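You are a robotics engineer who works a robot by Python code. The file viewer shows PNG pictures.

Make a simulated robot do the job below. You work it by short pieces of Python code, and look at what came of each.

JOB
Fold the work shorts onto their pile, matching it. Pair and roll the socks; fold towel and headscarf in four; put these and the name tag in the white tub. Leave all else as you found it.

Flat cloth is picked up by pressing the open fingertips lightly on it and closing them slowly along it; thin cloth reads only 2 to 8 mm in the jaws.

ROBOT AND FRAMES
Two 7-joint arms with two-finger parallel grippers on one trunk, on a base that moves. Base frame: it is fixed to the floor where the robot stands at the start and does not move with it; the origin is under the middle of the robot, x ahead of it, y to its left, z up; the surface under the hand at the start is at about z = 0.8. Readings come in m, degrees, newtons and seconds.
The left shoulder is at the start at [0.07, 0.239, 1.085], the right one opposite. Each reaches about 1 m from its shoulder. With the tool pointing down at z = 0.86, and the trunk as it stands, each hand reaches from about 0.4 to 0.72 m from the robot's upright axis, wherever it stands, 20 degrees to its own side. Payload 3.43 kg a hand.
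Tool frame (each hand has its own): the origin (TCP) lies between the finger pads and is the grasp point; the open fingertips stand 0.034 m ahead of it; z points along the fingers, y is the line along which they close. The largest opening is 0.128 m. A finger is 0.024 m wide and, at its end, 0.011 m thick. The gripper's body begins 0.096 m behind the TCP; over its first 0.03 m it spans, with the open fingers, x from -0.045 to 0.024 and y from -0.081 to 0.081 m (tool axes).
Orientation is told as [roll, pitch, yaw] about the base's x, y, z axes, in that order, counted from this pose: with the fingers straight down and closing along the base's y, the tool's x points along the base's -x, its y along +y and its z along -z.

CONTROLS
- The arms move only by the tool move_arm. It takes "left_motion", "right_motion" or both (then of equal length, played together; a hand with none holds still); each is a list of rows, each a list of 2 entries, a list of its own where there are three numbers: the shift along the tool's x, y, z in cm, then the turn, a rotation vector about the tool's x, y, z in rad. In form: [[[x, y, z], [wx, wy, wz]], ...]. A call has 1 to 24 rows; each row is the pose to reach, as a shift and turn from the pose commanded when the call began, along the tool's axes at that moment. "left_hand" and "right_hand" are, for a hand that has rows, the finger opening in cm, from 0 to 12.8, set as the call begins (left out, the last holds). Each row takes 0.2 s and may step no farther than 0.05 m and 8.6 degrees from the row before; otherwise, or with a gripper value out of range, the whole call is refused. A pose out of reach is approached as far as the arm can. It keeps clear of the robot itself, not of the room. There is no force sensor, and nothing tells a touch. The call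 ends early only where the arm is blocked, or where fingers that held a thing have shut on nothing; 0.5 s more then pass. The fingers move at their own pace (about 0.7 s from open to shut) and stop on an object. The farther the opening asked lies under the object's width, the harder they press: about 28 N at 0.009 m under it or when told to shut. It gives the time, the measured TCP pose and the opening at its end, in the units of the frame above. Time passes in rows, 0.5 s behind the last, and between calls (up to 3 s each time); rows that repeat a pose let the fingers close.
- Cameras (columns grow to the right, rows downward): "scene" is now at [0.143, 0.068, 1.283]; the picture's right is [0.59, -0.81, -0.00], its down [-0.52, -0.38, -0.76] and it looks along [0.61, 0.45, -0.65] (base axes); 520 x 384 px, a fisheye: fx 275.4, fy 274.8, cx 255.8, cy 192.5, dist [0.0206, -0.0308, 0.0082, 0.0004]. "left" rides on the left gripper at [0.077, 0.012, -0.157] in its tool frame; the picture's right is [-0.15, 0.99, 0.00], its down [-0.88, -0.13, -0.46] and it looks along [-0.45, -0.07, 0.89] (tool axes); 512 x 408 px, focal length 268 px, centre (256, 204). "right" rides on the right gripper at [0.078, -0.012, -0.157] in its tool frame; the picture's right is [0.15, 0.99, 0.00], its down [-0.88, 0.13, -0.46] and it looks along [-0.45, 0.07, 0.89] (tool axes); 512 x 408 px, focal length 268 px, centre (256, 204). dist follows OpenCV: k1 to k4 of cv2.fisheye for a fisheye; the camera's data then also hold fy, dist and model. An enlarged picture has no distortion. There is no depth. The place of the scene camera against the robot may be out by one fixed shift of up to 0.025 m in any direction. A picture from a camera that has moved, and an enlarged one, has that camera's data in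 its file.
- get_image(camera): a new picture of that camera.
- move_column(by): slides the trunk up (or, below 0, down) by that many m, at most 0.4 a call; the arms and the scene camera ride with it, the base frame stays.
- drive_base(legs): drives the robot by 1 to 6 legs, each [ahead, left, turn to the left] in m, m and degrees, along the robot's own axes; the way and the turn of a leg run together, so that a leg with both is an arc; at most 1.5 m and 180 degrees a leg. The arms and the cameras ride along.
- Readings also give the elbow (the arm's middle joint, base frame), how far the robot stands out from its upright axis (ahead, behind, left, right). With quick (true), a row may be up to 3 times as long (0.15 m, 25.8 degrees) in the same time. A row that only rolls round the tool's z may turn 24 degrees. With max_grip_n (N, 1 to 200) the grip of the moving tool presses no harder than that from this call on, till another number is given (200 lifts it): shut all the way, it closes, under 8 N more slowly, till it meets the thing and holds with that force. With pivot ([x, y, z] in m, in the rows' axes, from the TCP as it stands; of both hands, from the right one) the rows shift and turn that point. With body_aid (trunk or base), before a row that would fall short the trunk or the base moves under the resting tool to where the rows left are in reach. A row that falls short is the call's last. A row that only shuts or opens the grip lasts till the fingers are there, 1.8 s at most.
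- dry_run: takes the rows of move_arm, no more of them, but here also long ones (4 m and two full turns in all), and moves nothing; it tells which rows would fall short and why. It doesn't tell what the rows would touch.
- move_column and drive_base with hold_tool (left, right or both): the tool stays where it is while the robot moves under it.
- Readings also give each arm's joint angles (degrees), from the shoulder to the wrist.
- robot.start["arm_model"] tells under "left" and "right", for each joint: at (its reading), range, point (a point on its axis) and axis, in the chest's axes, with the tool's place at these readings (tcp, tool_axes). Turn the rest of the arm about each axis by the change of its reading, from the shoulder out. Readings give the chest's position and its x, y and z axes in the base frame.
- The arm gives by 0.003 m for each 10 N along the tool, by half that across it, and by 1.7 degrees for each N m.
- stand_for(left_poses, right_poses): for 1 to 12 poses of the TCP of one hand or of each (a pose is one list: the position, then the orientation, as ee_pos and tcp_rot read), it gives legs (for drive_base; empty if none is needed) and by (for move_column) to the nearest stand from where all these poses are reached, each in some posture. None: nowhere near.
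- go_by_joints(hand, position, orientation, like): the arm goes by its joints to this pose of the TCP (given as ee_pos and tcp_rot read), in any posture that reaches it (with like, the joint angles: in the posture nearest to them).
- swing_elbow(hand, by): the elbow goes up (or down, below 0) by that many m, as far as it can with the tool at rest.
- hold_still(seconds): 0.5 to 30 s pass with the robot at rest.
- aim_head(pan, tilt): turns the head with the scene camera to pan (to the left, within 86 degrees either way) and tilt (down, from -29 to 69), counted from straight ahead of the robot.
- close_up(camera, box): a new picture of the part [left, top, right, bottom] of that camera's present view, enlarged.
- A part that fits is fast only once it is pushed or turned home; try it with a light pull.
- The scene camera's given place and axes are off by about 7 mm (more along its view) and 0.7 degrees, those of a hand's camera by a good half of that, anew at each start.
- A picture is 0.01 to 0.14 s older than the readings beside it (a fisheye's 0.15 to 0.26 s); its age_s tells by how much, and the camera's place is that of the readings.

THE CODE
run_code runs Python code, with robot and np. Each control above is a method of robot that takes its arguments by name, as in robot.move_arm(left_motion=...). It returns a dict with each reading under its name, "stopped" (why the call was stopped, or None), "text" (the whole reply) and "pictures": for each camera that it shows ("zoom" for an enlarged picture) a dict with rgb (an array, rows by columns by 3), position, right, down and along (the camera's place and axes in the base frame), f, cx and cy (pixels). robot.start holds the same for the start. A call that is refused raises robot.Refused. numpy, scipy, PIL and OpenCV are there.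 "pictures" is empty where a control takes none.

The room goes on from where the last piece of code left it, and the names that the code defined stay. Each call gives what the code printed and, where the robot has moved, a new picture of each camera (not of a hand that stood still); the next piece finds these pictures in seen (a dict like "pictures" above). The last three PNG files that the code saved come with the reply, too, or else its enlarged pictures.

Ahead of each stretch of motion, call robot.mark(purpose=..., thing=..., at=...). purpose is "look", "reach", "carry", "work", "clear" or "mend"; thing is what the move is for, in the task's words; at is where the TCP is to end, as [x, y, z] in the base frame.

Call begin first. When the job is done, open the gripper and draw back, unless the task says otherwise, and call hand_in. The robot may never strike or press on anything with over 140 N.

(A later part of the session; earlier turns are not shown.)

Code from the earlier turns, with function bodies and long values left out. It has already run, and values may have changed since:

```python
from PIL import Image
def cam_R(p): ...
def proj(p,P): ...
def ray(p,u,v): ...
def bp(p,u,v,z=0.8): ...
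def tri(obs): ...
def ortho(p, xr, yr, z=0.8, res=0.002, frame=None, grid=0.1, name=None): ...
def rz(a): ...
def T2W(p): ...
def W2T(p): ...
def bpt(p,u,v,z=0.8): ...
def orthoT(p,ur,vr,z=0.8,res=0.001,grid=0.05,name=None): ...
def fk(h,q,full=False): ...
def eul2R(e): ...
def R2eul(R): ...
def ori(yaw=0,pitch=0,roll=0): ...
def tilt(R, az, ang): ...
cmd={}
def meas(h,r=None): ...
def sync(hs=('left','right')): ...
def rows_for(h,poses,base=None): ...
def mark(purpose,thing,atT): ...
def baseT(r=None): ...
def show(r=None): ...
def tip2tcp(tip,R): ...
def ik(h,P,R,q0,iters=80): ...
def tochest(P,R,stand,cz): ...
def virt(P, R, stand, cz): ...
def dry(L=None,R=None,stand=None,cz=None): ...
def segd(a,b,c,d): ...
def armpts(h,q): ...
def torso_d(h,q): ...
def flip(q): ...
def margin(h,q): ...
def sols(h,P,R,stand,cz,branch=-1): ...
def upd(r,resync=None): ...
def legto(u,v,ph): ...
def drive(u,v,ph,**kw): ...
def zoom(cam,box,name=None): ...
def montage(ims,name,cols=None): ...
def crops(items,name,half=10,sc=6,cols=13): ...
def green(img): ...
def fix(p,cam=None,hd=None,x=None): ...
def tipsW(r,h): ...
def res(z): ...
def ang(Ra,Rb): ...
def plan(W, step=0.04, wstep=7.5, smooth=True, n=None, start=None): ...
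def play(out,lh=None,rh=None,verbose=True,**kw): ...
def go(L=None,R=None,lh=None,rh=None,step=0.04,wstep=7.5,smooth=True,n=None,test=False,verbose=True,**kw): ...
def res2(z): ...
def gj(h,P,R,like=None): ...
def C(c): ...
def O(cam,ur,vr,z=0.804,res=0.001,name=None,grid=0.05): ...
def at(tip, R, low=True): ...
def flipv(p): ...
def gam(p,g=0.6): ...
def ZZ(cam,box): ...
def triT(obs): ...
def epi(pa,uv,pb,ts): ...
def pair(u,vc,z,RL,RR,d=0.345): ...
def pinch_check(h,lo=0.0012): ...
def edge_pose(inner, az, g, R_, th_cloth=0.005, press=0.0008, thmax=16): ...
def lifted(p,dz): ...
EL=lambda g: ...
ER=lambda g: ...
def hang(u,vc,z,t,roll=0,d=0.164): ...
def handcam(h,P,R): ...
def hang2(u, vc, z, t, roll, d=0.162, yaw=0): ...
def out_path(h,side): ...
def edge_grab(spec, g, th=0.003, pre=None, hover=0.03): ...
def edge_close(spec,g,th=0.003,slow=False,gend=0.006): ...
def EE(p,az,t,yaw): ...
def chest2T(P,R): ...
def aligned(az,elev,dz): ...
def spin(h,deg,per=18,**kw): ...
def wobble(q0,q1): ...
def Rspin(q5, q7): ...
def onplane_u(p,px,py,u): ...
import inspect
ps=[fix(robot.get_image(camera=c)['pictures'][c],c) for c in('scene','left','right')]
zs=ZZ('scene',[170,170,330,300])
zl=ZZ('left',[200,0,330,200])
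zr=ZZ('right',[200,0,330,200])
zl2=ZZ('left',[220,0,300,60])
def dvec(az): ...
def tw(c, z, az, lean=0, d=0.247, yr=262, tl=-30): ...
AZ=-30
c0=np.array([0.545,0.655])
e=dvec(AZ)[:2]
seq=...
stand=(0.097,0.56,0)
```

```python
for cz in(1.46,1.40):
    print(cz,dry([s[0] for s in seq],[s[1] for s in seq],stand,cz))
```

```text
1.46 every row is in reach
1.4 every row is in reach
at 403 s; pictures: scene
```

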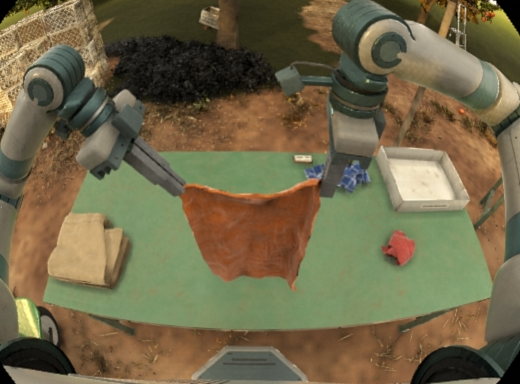

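```python
def fold1(c0,AZ,yr=262):
    e=dvec(AZ)[:2]; c0=np.array(c0)
    return [tw(c0,1.20,AZ,0,tl=-22,yr=yr),tw(c0+e*0.085,1.135,AZ,8,tl=-20,yr=yr),tw(c0+e*0.235,0.99,AZ,20,tl=-18,yr=yr),tw(c0+e*0.14,0.93,AZ,30,tl=-18,yr=yr),tw(c0+e*0.05,0.815,AZ,38,tl=-18,yr=yr)]
def fold2(c0,AZ):
    e=dvec(AZ); n=dvec(AZ+90); N=np.array([*c0,0])+e*0.04
    out=[]
    for s,z,ln in((0.12,0.803,-5),(0.06,0.89,10),(-0.03,0.89,25),(-0.12,0.815,35)):
        RL=tilt(tilt(ori(AZ+90),AZ,10),AZ+90,ln); RR=tilt(tilt(ori(AZ+90),AZ+180,5),AZ+90,ln)
        out.append((at(N+e*0.018+n*s+[0,0,z],RL),at(N+e*0.177+n*s+[0,0,z],RR)))
    return out
for stand,c0,AZ in(((0.097,0.403,0.25),(0.52,0.60),-30),((0.097,0.403,15),(0.52,0.63),-30),((0.097,0.50,10),(0.52,0.65),-35),((0.097,0.403,20),(0.52,0.63),-25)):
    s1=fold1(c0,AZ); s2=fold2(c0,AZ)
    print(stand,c0,AZ)
    print('  1:',dry([s[0] for s in s1],[s[1] for s in s1],stand,1.42)[:300])
    for nm,ss in(('f1',s1),('f2',s2)):
        for s in ss:
            o=[]
            for h,p in zip(('left','right'),s):
                q=sols(h,p[0],p[1],stand,1.42); o.append(np.round(q[0]).astype(int).tolist() if q else None)
            print('   ',nm,o)
```

```text
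(0.097, 0.403, 0.25) (0.52, 0.6) -30
  1: every row is in reach
    f1 [[55, 54, -36, 110, 102, -112, -66], None]
    f1 [[54, 49, -42, 105, 89, -100, -74], None]
    f1 [[51, 35, -51, 82, 74, -77, -90], None]
    f1 [[34, 49, -50, 97, 74, -57, -94], [1, -20, -37, 107, -44, -102, 148]]
    f1 [[21, 55, -57, 93, 85, -29, -115], [-13, -20, -42, 91, -59, -81, 168]]
    f2 [[11, 20, -12, 95, 30, -93, 74], None]
    f2 [[9, 14, -19, 117, 9, -109, 82], [50, -8, -56, 55, 43, -84, -12]]
    f2 [[2, 4, -34, 120, -22, -109, 82], [36, 11, -52, 88, 44, -78, -10]]
    f2 [[-8, -7, -40, 103, -46, -93, 89], [22, 23, -48, 93, 47, -59, -21]]
(0.097, 0.403, 15) (0.52, 0.63) -30
  1: every row is in reach
    f1 [[69, 38, -52, 97, 99, -112, -76], None]
    f1 [[63, 31, -51, 90, 86, -103, -84], None]
    f1 [[59, 17, -58, 65, 75, -78, -102], None]
    f1 [[45, 32, -57, 84, 76, -64, -105], [-1, -20, -26, 113, -48, -103, 150]]
    f1 [[31, 40, -58, 81, 86, -45, -126], None]
    f2 [[22, 11, -22, 82, 27, -93, 66], None]
    f2 [[17, 7, -28, 107, 8, -106, 75], [45, 7, -50, 70, 42, -88, -2]]
    f2 [[7, -1, -41, 113, -20, -105, 76], [30, 23, -45, 98, 42, -78, 0]]
    f2 [[-6, -9, -46, 99, -45, -88, 83], [13, 33, -40, 102, 43, -56, -10]]
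(0.097, 0.5, 10) (0.52, 0.65) -35
  1: every row is in reach
    f1 [[67, 35, -50, 102, 99, -112, -69], None]
    f1 [[62, 29, -52, 95, 86, -103, -77], None]
    f1 [[58, 16, -60, 70, 73, -77, -96], None]
    f1 [[45, 32, -60, 89, 73, -62, -98], [-5, -20, -23, 119, -49, -101, 144]]
    f1 [[32, 40, -63, 87, 80, -41, -117], [-18, -20, -30, 101, -62, -80, 168]]
    f2 [[20, 9, -23, 87, 24, -94, 69], None]
    f2 [[15, 4, -31, 109, 5, -108, 77], [42, 12, -49, 79, 43, -90, -1]]
    f2 [[5, -4, -45, 112, -24, -106, 78], [27, 28, -43, 103, 44, -78, 0]]
    f2 [[-8, -12, -50, 96, -48, -89, 86], [9, 38, -38, 105, 45, -54, -11]]
(0.097, 0.403, 20) (0.52, 0.63) -25
  1: every row is in reach
    f1 [[69, 33, -52, 95, 97, -112, -73], None]
    f1 [[64, 26, -52, 88, 84, -102, -82], None]
    f1 [[60, 12, -59, 60, 74, -77, -101], None]
    f1 [[47, 28, -59, 82, 74, -63, -102], [-1, -20, -20, 116, -47, -100, 144]]
    f1 [[34, 37, -61, 81, 82, -43, -121], [-14, -20, -28, 99, -59, -81, 167]]
    f2 [[24, 7, -23, 80, 24, -92, 68], None]
    f2 [[19, 3, -31, 103, 5, -106, 76], [45, 10, -49, 71, 44, -88, -5]]
    f2 [[9, -5, -43, 107, -22, -105, 78], [30, 27, -43, 97, 46, -77, -4]]
    f2 [[-4, -13, -48, 92, -46, -89, 86], [13, 36, -38, 100, 48, -54, -14]]
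at 403 s; pictures: scene
```

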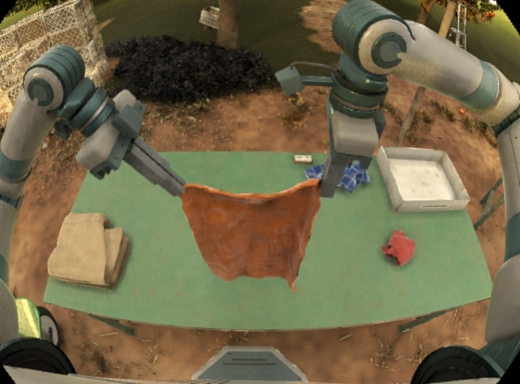

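```python
for stand,c0,AZ in(((0.097,0.50,10),(0.51,0.65),-35),((0.12,0.52,10),(0.52,0.65),-35)):
    s1=fold1(c0,AZ); s2=fold2(c0,AZ)
    for cz in(1.42,1.36):
        mid=(lifted(s1[-1][0],0.1),(lifted(s1[-1][1],0.12)[0],ori(150)))
        seq=s1+[mid]+s2
        print(stand,cz,dry([s[0] for s in seq],[s[1] for s in seq],stand,cz)[:500])
```

```text
(0.097, 0.5, 10) 1.42 left hand would fall short: row 7, 8, 9, 10 (row 7: joint 7 at its end (1 is at the shoulder); short by 0.064 m and 105.0 degrees; another posture of the arm reaches the last pose; with body_aid the robot looks for a place from which the rows are in reach)
(0.097, 0.5, 10) 1.36 left hand would fall short: row 7, 8, 9 (row 7: joint 7 at its end (1 is at the shoulder); short by 0.06 m and 98.0 degrees; another posture of the arm reaches the last pose; with body_aid the robot looks for a place from which the rows are in reach)
(0.12, 0.52, 10) 1.42 left hand would fall short: row 7, 8, 9, 10 (row 7: joint 7 at its end (1 is at the shoulder); short by 0.06 m and 99.0 degrees; another posture of the arm reaches the last pose; with body_aid the robot looks for a place from which the rows are in reach)
(0.12, 0.52, 10) 1.36 left hand would fall short: row 7, 8, 9, 10 (row 7: joint 7 at its end (1 is at the shoulder); short by 0.056 m and 92.0 degrees; another posture of the arm reaches the last pose; with body_aid the robot looks for a place from which the rows are in reach)
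at 403 s; pictures: scene
```

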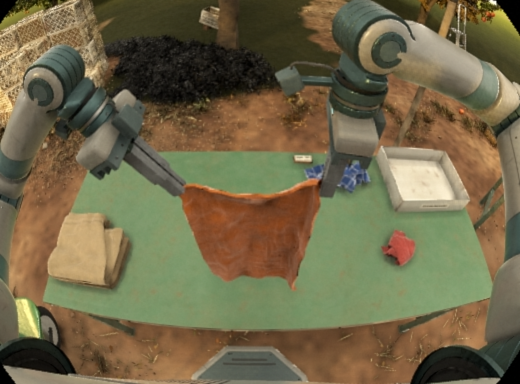

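```python
def fold2(c0,AZ):
    e=dvec(AZ); n=dvec(AZ+90); N=np.array([*c0,0])+e*0.04
    out=[]
    for s,z,ln in((0.12,0.803,-5),(0.06,0.89,10),(-0.03,0.89,25),(-0.12,0.815,35)):
        RL=tilt(tilt(ori(AZ),AZ,5),AZ+90,ln); RR=tilt(tilt(ori(AZ+180),AZ+180,0),AZ+90,ln)
        out.append((at(N+e*0.018+n*s+[0,0,z],RL),at(N+e*0.177+n*s+[0,0,z],RR)))
    return out
for stand,c0,AZ in(((0.097,0.50,10),(0.51,0.65),-35),((0.097,0.403,10),(0.51,0.60),-35)):
    s1=fold1(c0,AZ); s2=fold2(c0,AZ)
    for cz in(1.42,1.36):
        seq=s1+[(lifted(s1[-1][0],0.1),lifted(s1[-1][1],0.1))]+s2
        print(stand,cz,dry([s[0] for s in seq],[s[1] for s in seq],stand,cz)[:500])
```

```text
(0.097, 0.5, 10) 1.42 every row is in reach
(0.097, 0.5, 10) 1.36 every row is in reach
(0.097, 0.403, 10) 1.42 right hand would fall short: row 7 (row 7: the arm is stretched; short by 0.014 m and 4.0 degrees; another posture of the arm reaches the last pose; with body_aid the robot looks for a place from which the rows are in reach)
(0.097, 0.403, 10) 1.36 every row is in reach
at 403 s; pictures: scene
```

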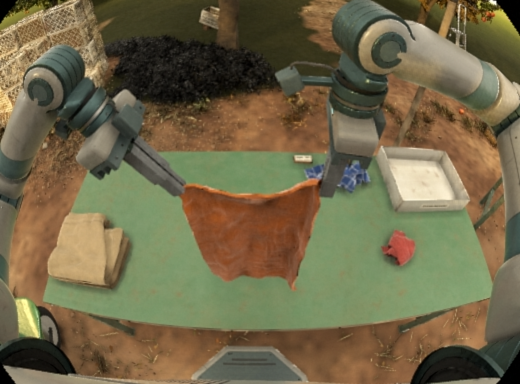

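```python
AZ=-35; c0=np.array([0.51,0.65]); e=dvec(AZ)[:2]
mark('carry','towel',(0.58,0.75,1.25))
drive(0.097,0.50,10)
upd(robot.move_column(by=-0.06),('left','right'))
L,R=tw(c0,1.215,AZ,0,tl=-22)
go(L=[L],R=[R],step=0.035)
z=ZZ('scene',[120,130,340,340]); Image.fromarray(z['rgb']).resize((1040,1040),Image.LANCZOS).save('z1.png')
```

```text
left T [0.588  0.762  1.2456] rpy [-1.000e-01 -2.190e+01 -1.248e+02] gap 0.0025 err [-0.1  0.4 -0.9] q [79.4, 40.5, -63.9, 105.2, 108.2, -102.8, -66.7] elb [0.41 1.06 1.35]
right T [0.439  0.5496 1.2486] rpy [  -0.2    0.2 -133. ] gap 0.0025 err [-0.2  0.7 -0.4] q [97.0, 14.8, -79.8, 135.3, 102.9, -93.4, -95.2] elb [0.63 0.27 1.46]
base [ 0.097  0.503 10.15 ] chest z 1.4006 head [0.0, 52.0] t 408.9 stopped None
at 409 s; pictures: scene, right, left, z1.png
```

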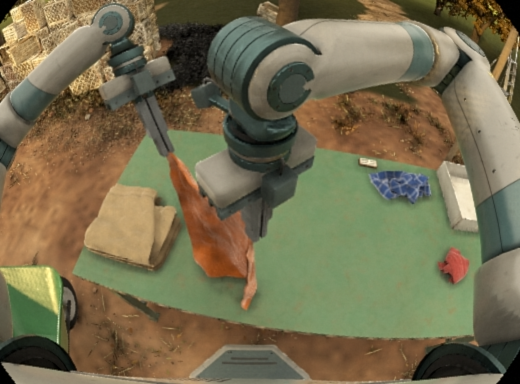

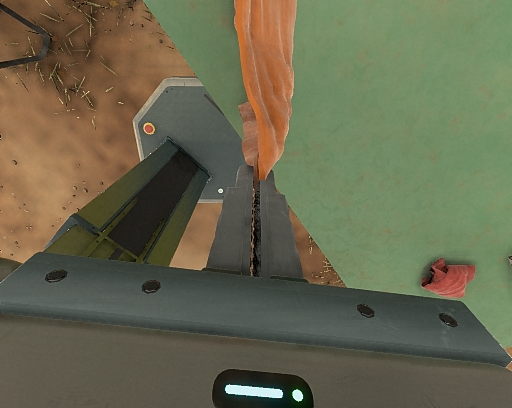

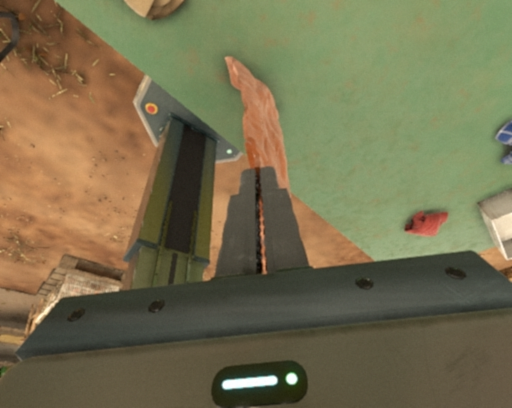

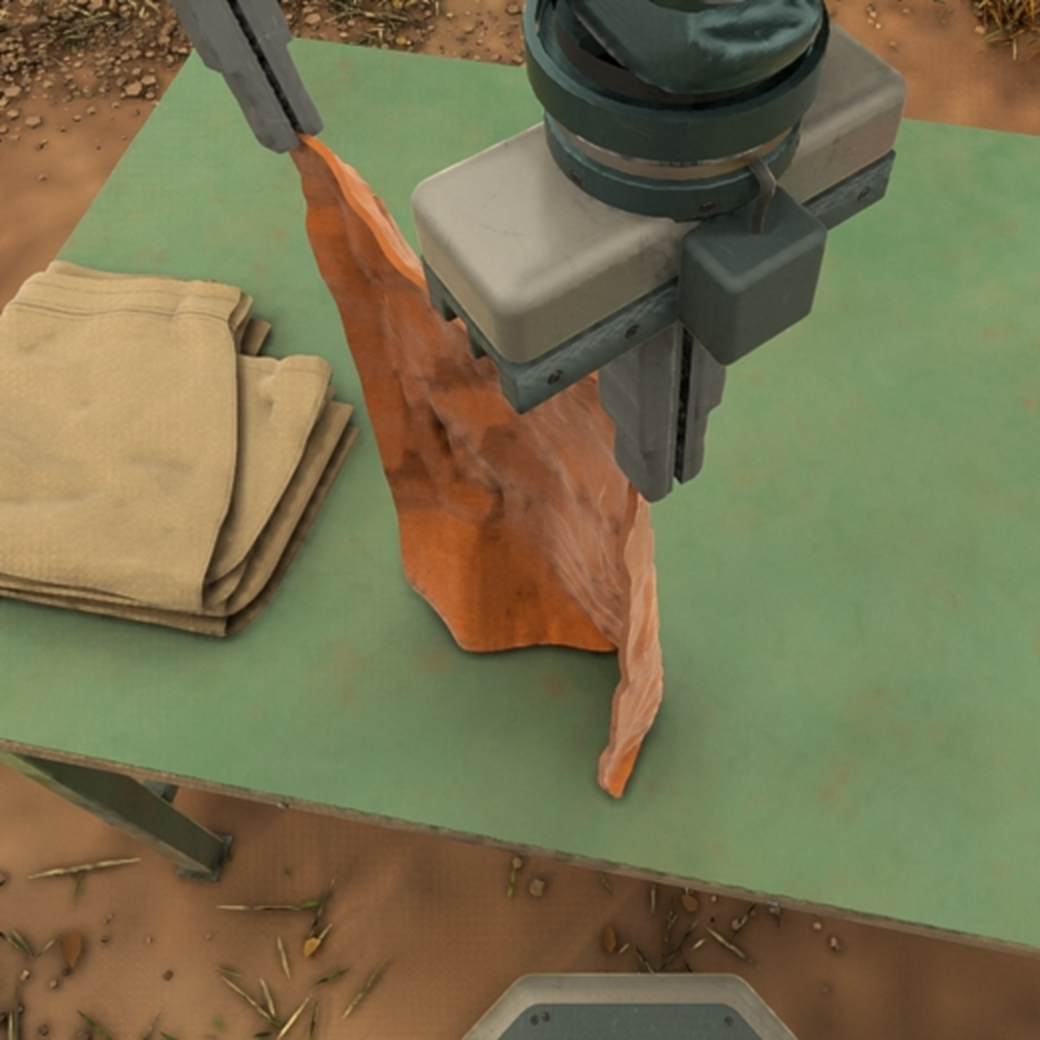

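```python
mark('work','towel',(0.77,0.62,1.02))
s=[tw(c0+e*0.02,1.19,AZ,2,tl=-22,d=0.249),tw(c0+e*0.10,1.135,AZ,8,tl=-20,d=0.25),tw(c0+e*0.235,0.995,AZ,18,tl=-18,d=0.25)]
go(L=[x[0] for x in s],R=[x[1] for x in s],step=0.022)
z=ZZ('scene',[150,130,370,340]); Image.fromarray(z['rgb']).resize((1040,1040),Image.LANCZOS).save('z1.png')
```

```text
left T [0.7718 0.6317 1.0258] rpy [  18.5  -17.3 -130.7] gap 0.0025 err [-0.3 -0.3  0. ] q [64.9, 19.1, -70.0, 74.7, 81.1, -75.1, -89.3] elb [0.48 0.93 1.24]
right T [0.6227 0.4194 1.0277] rpy [  17.8    2.6 -132.8] gap 0.0025 err [0.5 0.6 0.4] q [80.7, 33.7, -104.7, 124.6, 60.1, -92.2, -121.8] elb [0.61 0.14 1.33]
base [ 0.097  0.503 10.15 ] chest z 1.4001 head [0.0, 52.0] t 413.6 stopped None
at 414 s; pictures: scene, right, left, z1.png
```

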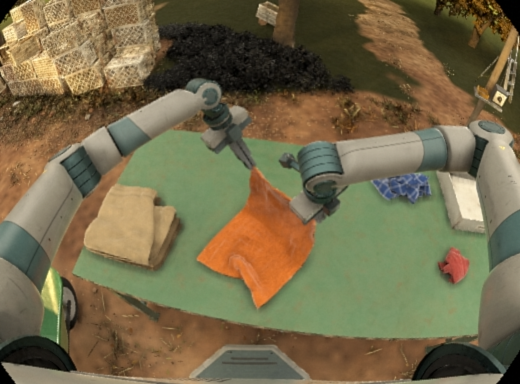

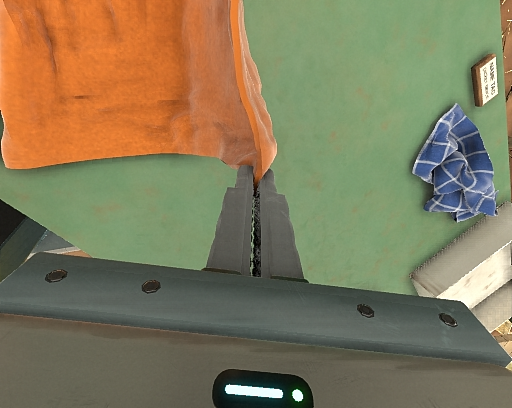

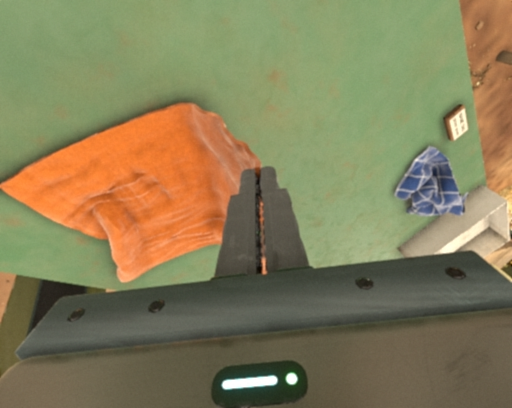

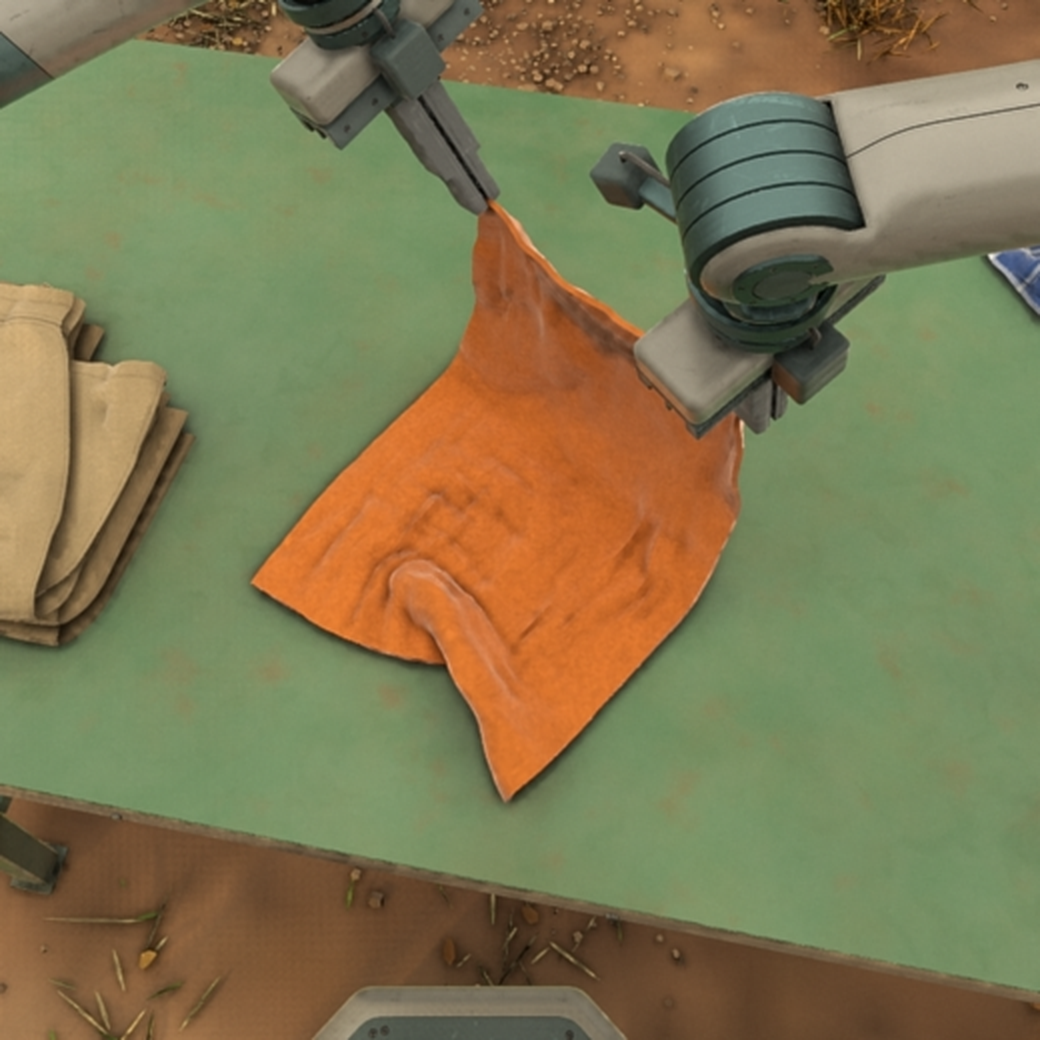

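```python
mark('mend','towel',(0.58,0.75,1.25))
s=[tw(c0+e*0.13,1.14,AZ,8,tl=-20,d=0.25),tw(c0+e*0.0,1.22,AZ,0,tl=-22,d=0.252)]
go(L=[x[0] for x in s],R=[x[1] for x in s],step=0.04)
z=ZZ('scene',[150,130,370,340]); Image.fromarray(z['rgb']).resize((1040,1040),Image.LANCZOS).save('z1.png')
```

```text
left T [0.5879 0.7663 1.2516] rpy [   0.2  -21.9 -124.9] gap 0.0025 err [-1.7  2.7  0.1] q [82.1, 41.6, -66.9, 105.0, 109.7, -101.0, -67.6] elb [0.41 1.07 1.37]
right T [0.4369 0.5497 1.2544] rpy [ 2.00e-01  1.00e-01 -1.33e+02] gap 0.0025 err [-0.8  2.9  0.4] q [98.8, 14.7, -80.3, 135.2, 104.2, -92.4, -95.3] elb [0.63 0.27 1.47]
base [ 0.097  0.503 10.25 ] chest z 1.4001 head [0.0, 52.0] t 416.6 stopped None
at 417 s; pictures: scene, right, left, z1.png
```

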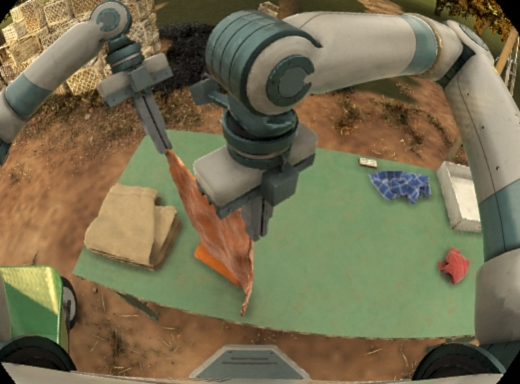

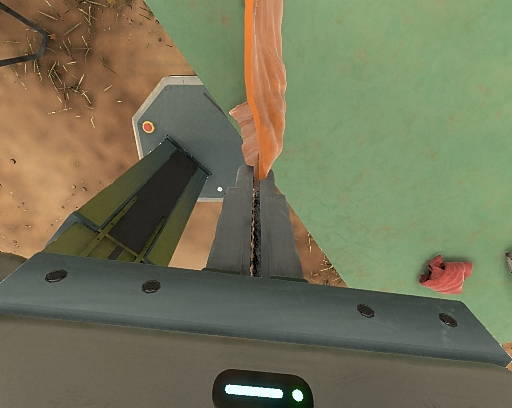

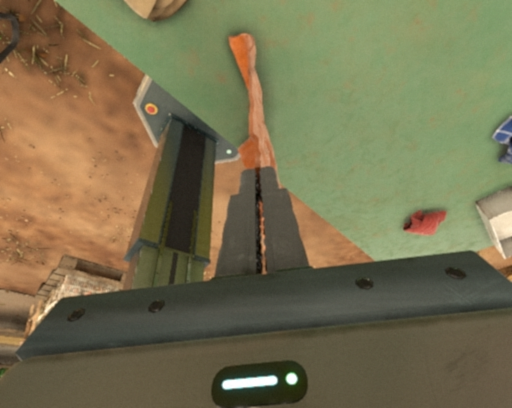

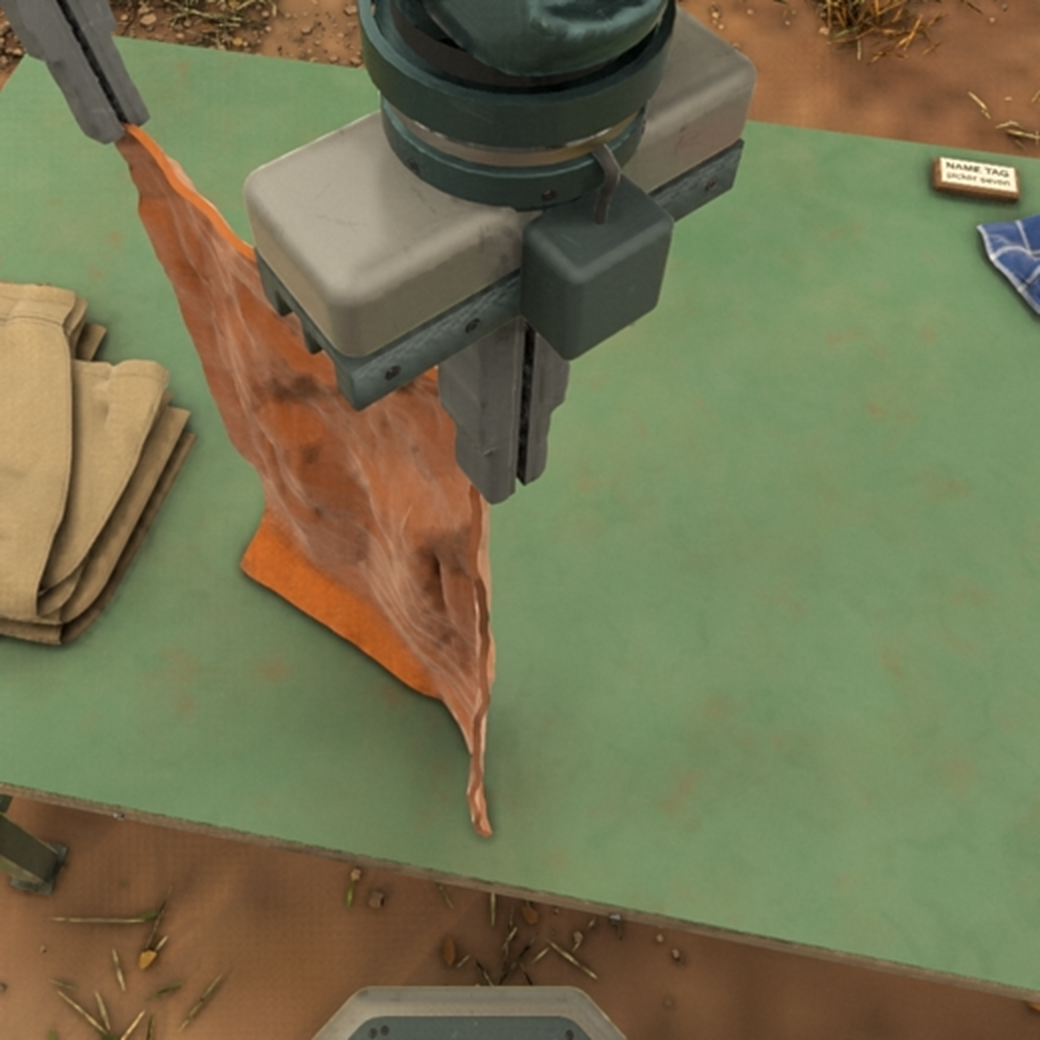

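```python
mark('work','towel',(0.77,0.62,1.02))
s=[tw(c0+e*a,z_,AZ,ln,tl=tl,d=0.252) for a,z_,ln,tl in((0.07,1.205,3,-22),(0.135,1.16,7,-21),(0.19,1.10,11,-20),(0.225,1.04,15,-19),(0.24,1.0,18,-18))]
play({'left':[x[0] for x in s],'right':[x[1] for x in s]},quick=True)
z=ZZ('scene',[150,130,370,340]); Image.fromarray(z['rgb']).resize((1040,1040),Image.LANCZOS).save('z1.png')
```

```text
left T [0.7759 0.63   1.0305] rpy [  18.6  -17.2 -130.5] gap 0.0025 err [-0.8  0.1 -0.3] q [67.4, 19.2, -73.8, 73.9, 83.9, -72.7, -89.0] elb [0.48 0.93 1.25]
right T [0.6266 0.4158 1.0321] rpy [  17.6    2.5 -132.8] gap 0.0025 err [ 0.9  0.6 -0.2] q [79.7, 34.7, -102.6, 124.4, 60.1, -93.2, -123.6] elb [0.6  0.13 1.33]
base [ 0.097  0.503 10.15 ] chest z 1.4011 head [0.0, 52.0] t 419.3 stopped None
at 419 s; pictures: scene, right, left, z1.png
```

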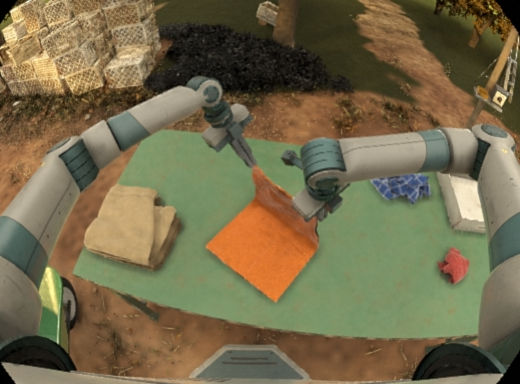

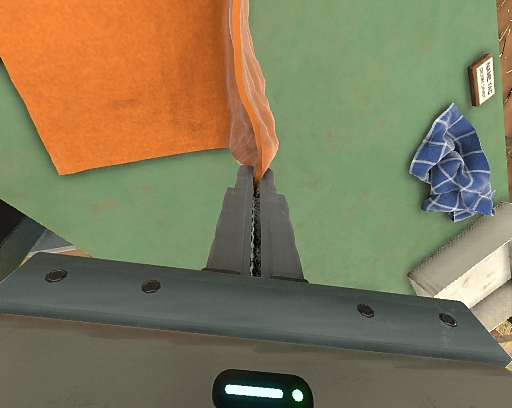

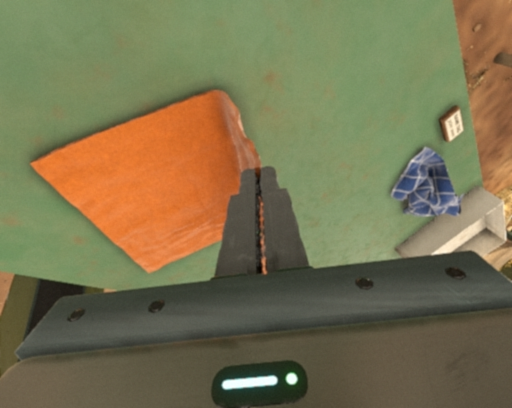

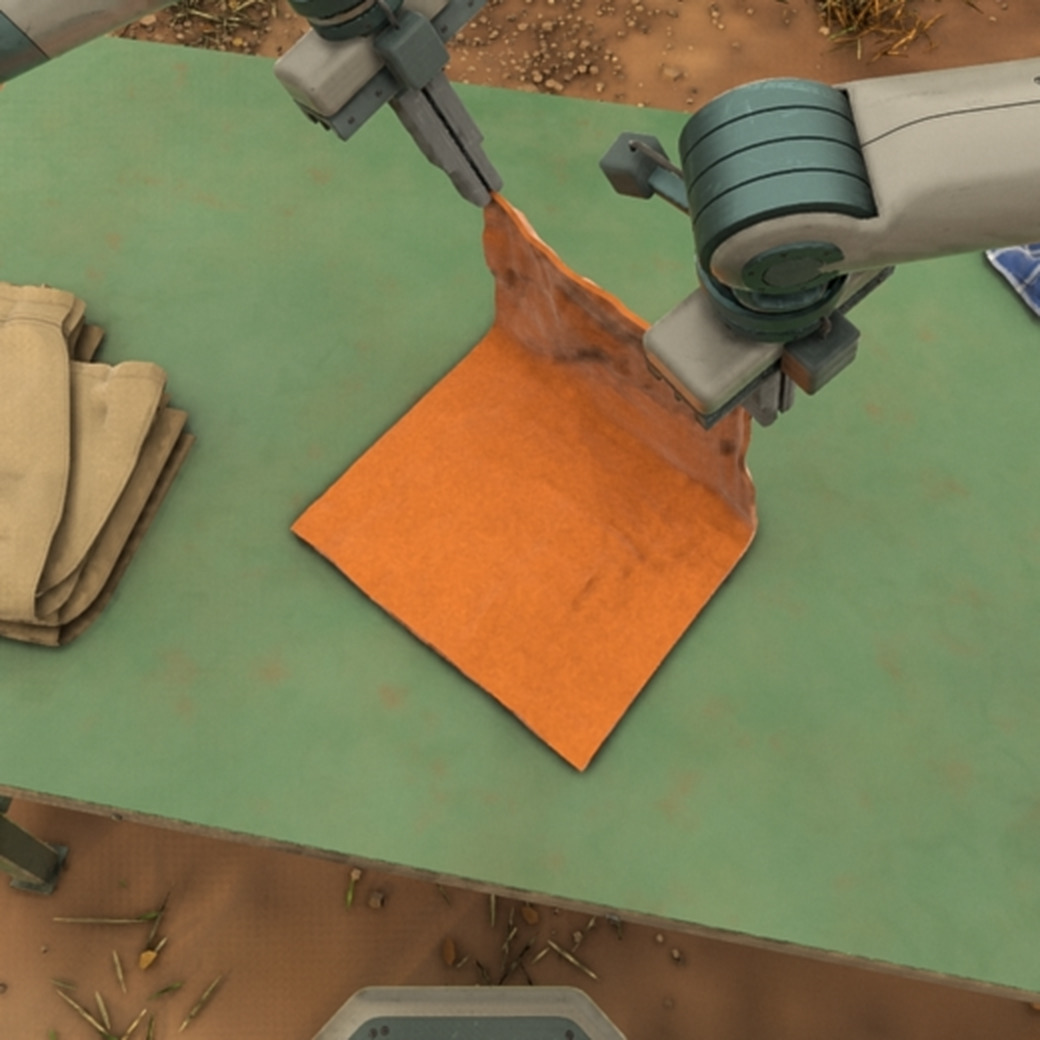

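```python
NL=bpt(z,291/2,527/2,0.803); NR=bpt(z,583/2,770/2,0.803); FLq=bpt(z,496/2,323/2,0.803); FRq=bpt(z,750/2,545/2,0.803)
print(NL,NR,FLq,FRq,np.linalg.norm(NL-NR))
print('L cam',bpt(C('left'),30,164,0.803),bpt(C('left'),150,272,0.803),'R cam',bpt(C('right'),59,175,0.803))
for a,b in((NR,NL),(NL,FLq),(NR,FRq)): d=b-a; print(np.degrees(np.arctan2(d[1],d[0])),np.linalg.norm(d))
zl=ZZ('left',[216,120,306,210]); zr=ZZ('right',[216,120,306,210]); z1=ZZ('scene',[235,155,275,195]); z2=ZZ('scene',[295,195,335,235])
montage([zl,zr,z1,z2],'z1.png',2)
```

```text
[0.59027752 0.73071341 0.803     ] [0.45465131 0.48637656 0.803     ] [0.8099644  0.61020385 0.803     ] [0.64001223 0.38204711 0.803     ] 0.2794547662676215
L cam [0.58100787 0.72434594 0.803     ] [0.44985547 0.48049451 0.803     ] R cam [0.44763896 0.48515494 0.803     ]
60.96627397791764 0.2794547662676215
-28.747034407578045 0.2505691083812362
-29.372762512057236 0.2127047350893276
at 420 s; pictures: z1.png
```

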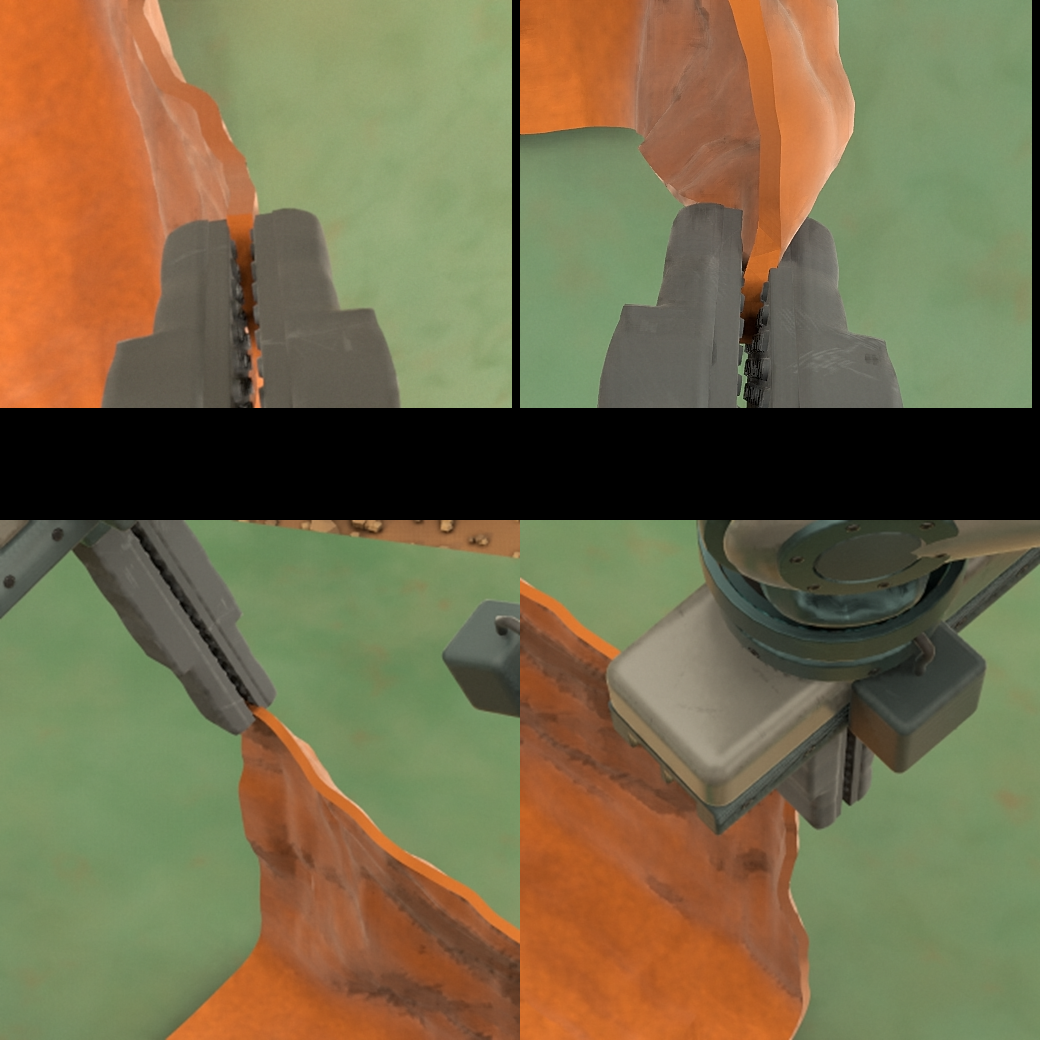

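```python
AZ=-29; e3=dvec(AZ); n3=dvec(AZ+90)
NL=np.array([0.586,0.728,0]); NR=np.array([0.451,0.484,0])
def tw2(a,z_,ln,tl=-18,dl=0.013,dr=0.005):
    return (at(NL+e3*a-n3*dl+[0,0,z_],tilt(ori(-90+AZ,tl),AZ,ln)),at(NR+e3*a+n3*dr+[0,0,z_],tilt(ori(260+AZ),AZ,ln)))
s=[tw2(0.15,0.965,24,dl=0.016,dr=0.008),tw2(0.08,0.905,30),tw2(0.035,0.85,36),tw2(0.016,0.826,40)]
go(L=[x[0] for x in s],R=[x[1] for x in s],step=0.03,test=True)
mark('work','towel',s[-1][0][0])
go(L=[x[0] for x in s],R=[x[1] for x in s],step=0.028)
z=ZZ('scene',[170,170,340,340]); Image.fromarray(z['rgb']).resize((1040,1040),Image.LANCZOS).save('z1.png')
```

```text
10 rows: every row is in reach
left T [0.5801 0.7293 0.8505] rpy [  41.2  -13.8 -131. ] gap 0.0025 err [-0.5  1.1 -0.3] q [34.9, 47.4, -74.7, 102.3, 61.5, -30.4, -88.5] elb [0.25 1.07 1.15]
right T [0.4486 0.4928 0.8522] rpy [  39.3    6.5 -126.4] gap 0.0025 err [0.3 1.6 0.2] q [55.7, 3.1, -127.5, 114.4, 33.0, -114.7, -91.9] elb [0.54 0.34 1.14]
base [ 0.097  0.503 10.15 ] chest z 1.3998 head [0.0, 52.0] t 423.5 stopped None
at 423 s; pictures: scene, right, left, z1.png
```

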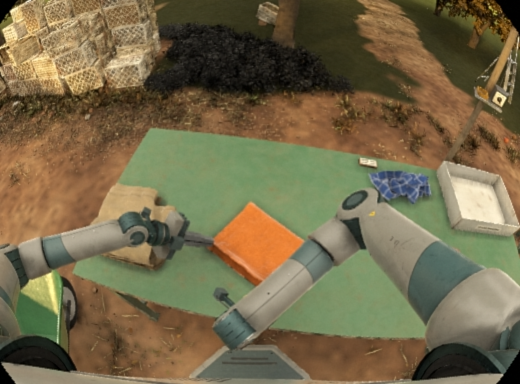

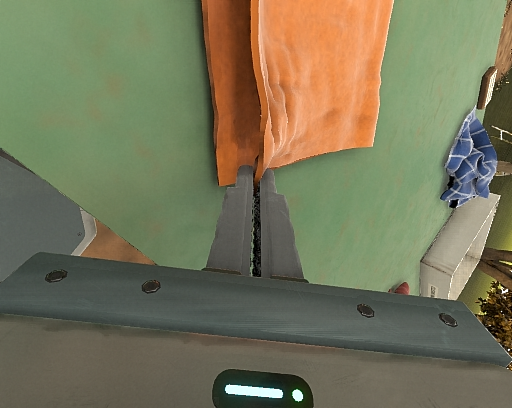

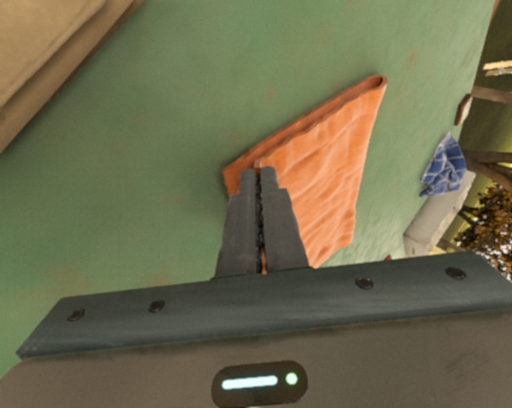

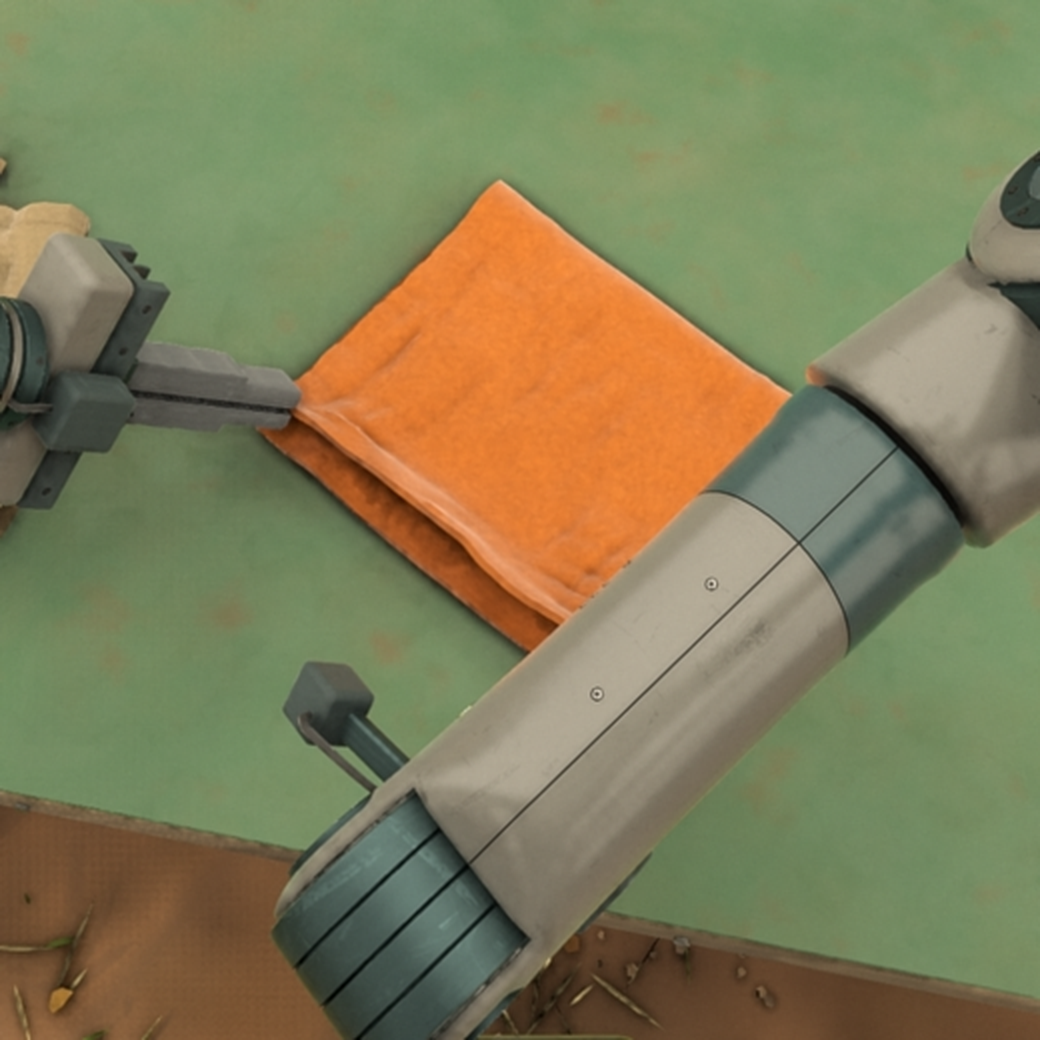

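```python
show()
zl=ZZ('left',[196,110,326,240]); zr=ZZ('right',[190,100,320,230]); z1=ZZ('scene',[195,220,245,270])
montage([zl,zr,z1],'z1.png',3)
print('NL',bpt(z,260/2,430/2,0.803),bpt(C('left'),222,172,0.803),'NR',bpt(C('right'),218,186,0.803))
print('FL',bpt(z,500/2,181/2,0.808),bpt(C('left'),383,78,0.808),'FR',bpt(z,812/2,370/2,0.808),bpt(C('right'),373,147,0.806))
for h in cmd: print(h,(cmd[h][0]+0.034*cmd[h][1][:,2]).round(4))
```

```text
left T [0.5801 0.7293 0.8505] rpy [  41.2  -13.8 -131. ] gap 0.0025 err [-0.5  1.1 -0.3] q [34.9, 47.4, -74.7, 102.3, 61.5, -30.4, -88.5] elb [0.25 1.07 1.15]
right T [0.4486 0.4928 0.8522] rpy [  39.3    6.5 -126.4] gap 0.0025 err [0.3 1.6 0.2] q [55.7, 3.1, -127.5, 114.4, 33.0, -114.7, -91.9] elb [0.54 0.34 1.14]
base [ 0.097  0.503 10.15 ] chest z 1.3998 head [0.0, 52.0] t 423.5 stopped None
NL [0.58703629 0.7260283  0.803     ] [0.58469025 0.72594931 0.803     ] NR [0.44803842 0.48656558 0.803     ]
FL [0.78147225 0.62211724 0.808     ] [0.77721604 0.60971798 0.808     ] FR [0.68199988 0.41499337 0.808     ] [0.64578025 0.36153402 0.806     ]
left [0.5937 0.7089 0.826 ]
right [0.4674 0.4806 0.826 ]
at 423 s; pictures: z1.png
```

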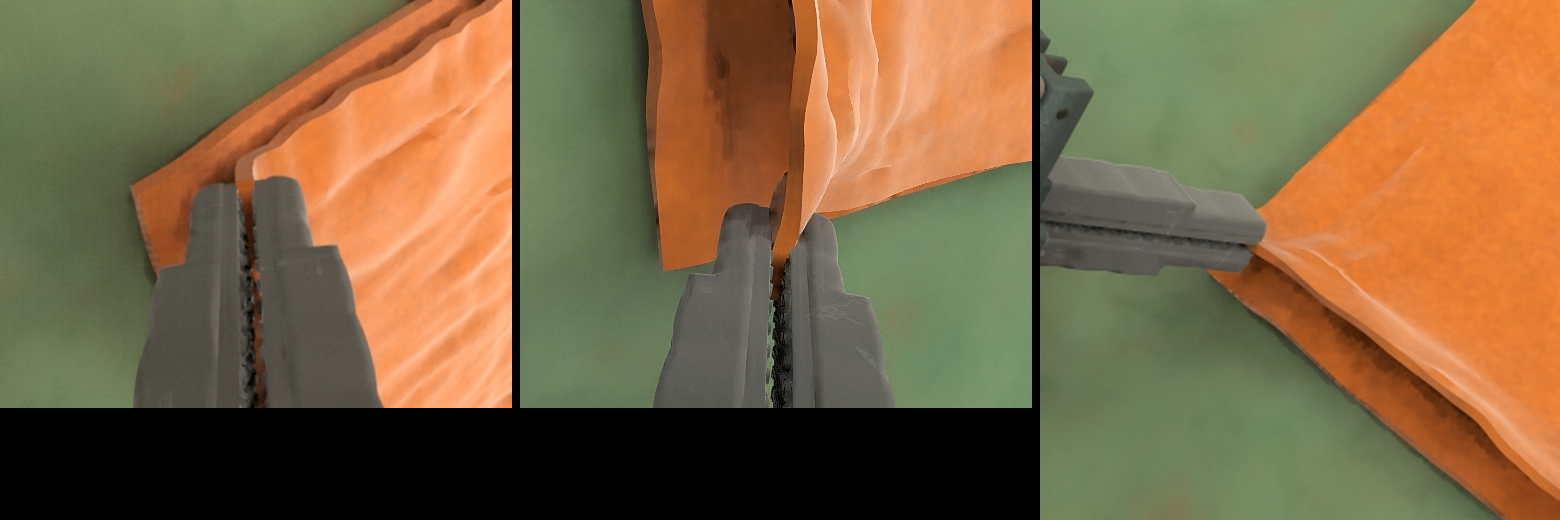

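```python
s=tw2(0.015,0.818,42)
go(L=[s[0]],R=[s[1]],verbose=False)
mark('clear','towel',(0.56,0.75,0.93))
s1=tw2(0.012,0.8195,42); s2=tw2(-0.018,0.826,42,dl=0.008,dr=0.003)
play({'left':[s1[0],s1[0]],'right':[s1[1],s1[1]]},lh=1.1,rh=1.1,verbose=False)
L3=at(NL-e3*0.03+n3*0.0+[0,0,0.885],tilt(ori(-75),AZ,18)); R3=at(NR+e3*0.0-n3*0.02+[0,0,0.90],tilt(ori(195),AZ,12))
go(L=[s2[0]+(0.016,),L3],R=[s2[1]+(0.016,),R3])
z=ZZ('scene',[170,170,340,340]); Image.fromarray(z['rgb']).resize((1040,1040),Image.LANCZOS).save('z1.png')
```

```text
left T [0.5499 0.7466 0.9179] rpy [ 13.3 -12.4 -76.6] gap 0.0105 err [-0.7 -1.1  0.6] q [29.8, 40.3, -57.0, 120.6, 39.5, -82.9, -22.4] elb [0.26 1.03 1.11]
right T [0.4365 0.4698 0.9331] rpy [   8.4    8.7 -164.5] gap 0.0105 err [ 1.4 -0.2 -0.2] q [64.0, 20.7, -113.0, 134.3, 45.7, -97.5, -64.6] elb [0.59 0.22 1.21]
base [ 0.097  0.503 10.15 ] chest z 1.4003 head [0.0, 52.0] t 428.8 stopped None
at 429 s; pictures: scene, right, left, z1.png
```

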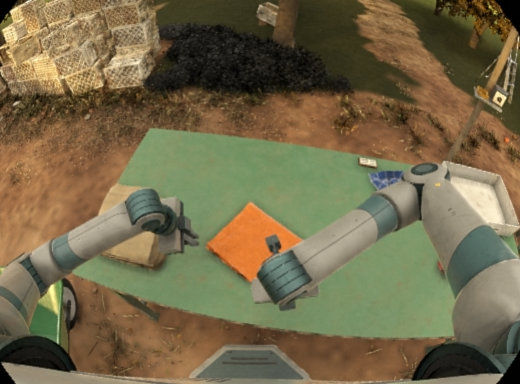

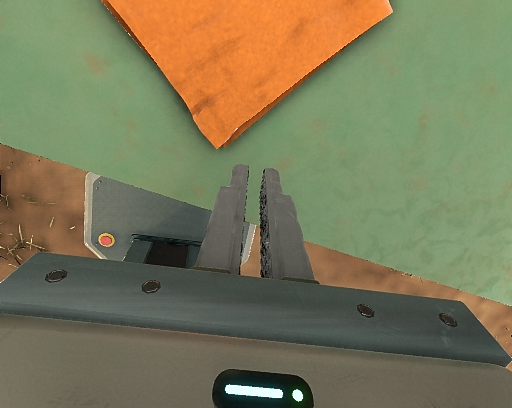

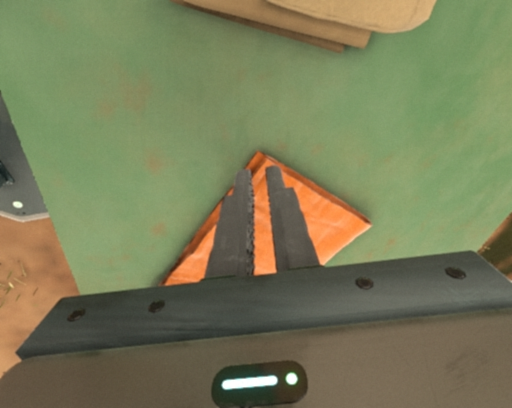

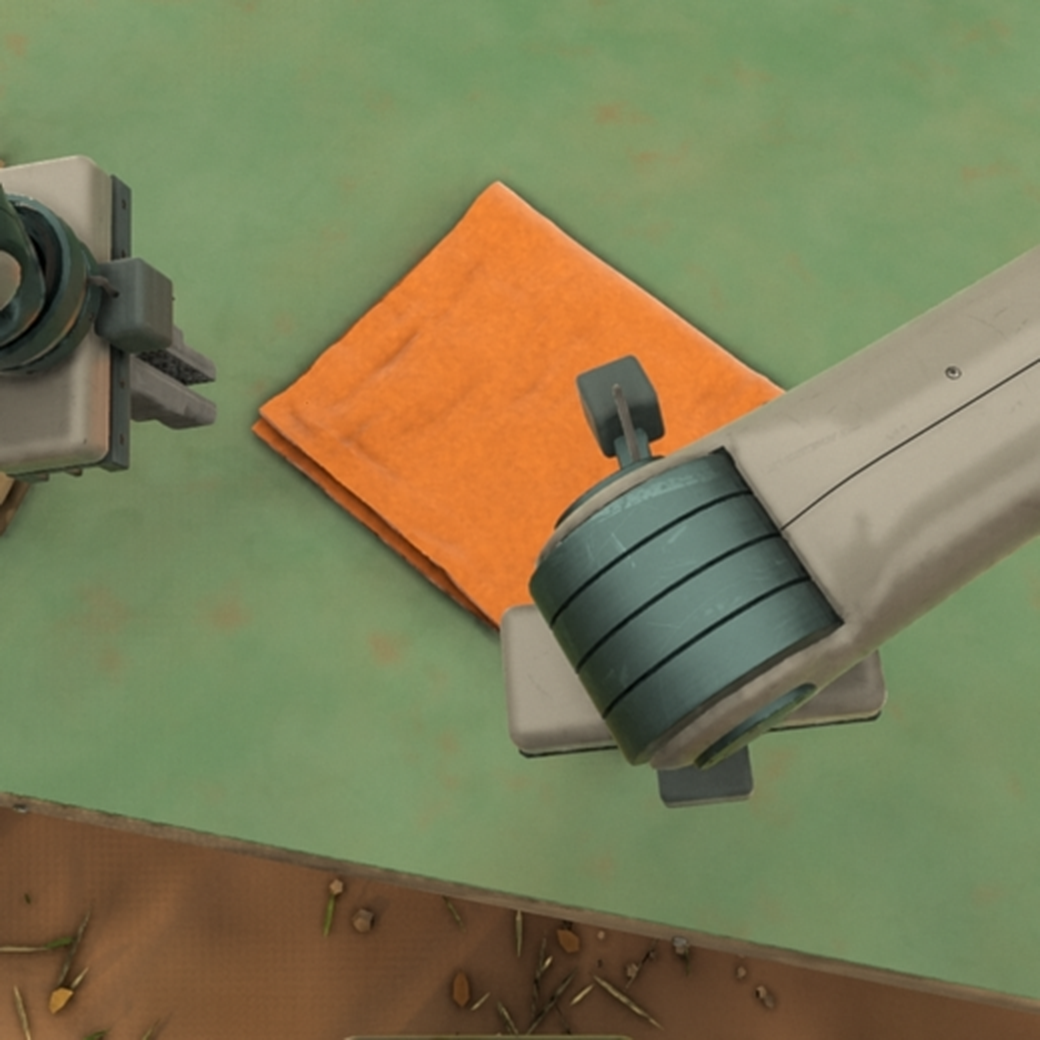

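```python
zl=ZZ('left',[220,130,380,250]); zr=ZZ('right',[150,60,300,170])
montage([zl,zr],'z1.png')
print('NL low',bpt(z,252/2,430/2,0.803),'NL top',bpt(z,260/2,410/2,0.808),'FL',bpt(z,498/2,182/2,0.808))
print('Lcam NL',bpt(C('left'),259,151,0.803),'FL',bpt(C('left'),371,224,0.806))
print('Rcam NR',bpt(C('right'),219,149,0.806),'FR',bpt(C('right'),393,12,0.806))
o=orthoT(z,(0.40,0.85),(0.30,0.80),0.806,0.0005); 
(o if isinstance(o,Image.Image) else Image.fromarray(o)).save('z2.png')
```

```text
NL low [0.58648371 0.73014781 0.803     ] NL top [0.59726996 0.72786172 0.808     ] FL [0.78081489 0.62271943 0.808     ]
Lcam NL [0.58482595 0.72832538 0.803     ] FL [0.77982696 0.61190607 0.806     ]
Rcam NR [0.44396136 0.4914837  0.806     ] FR [0.6332412  0.37702262 0.806     ]
at 429 s; pictures: z1.png, z2.png
```

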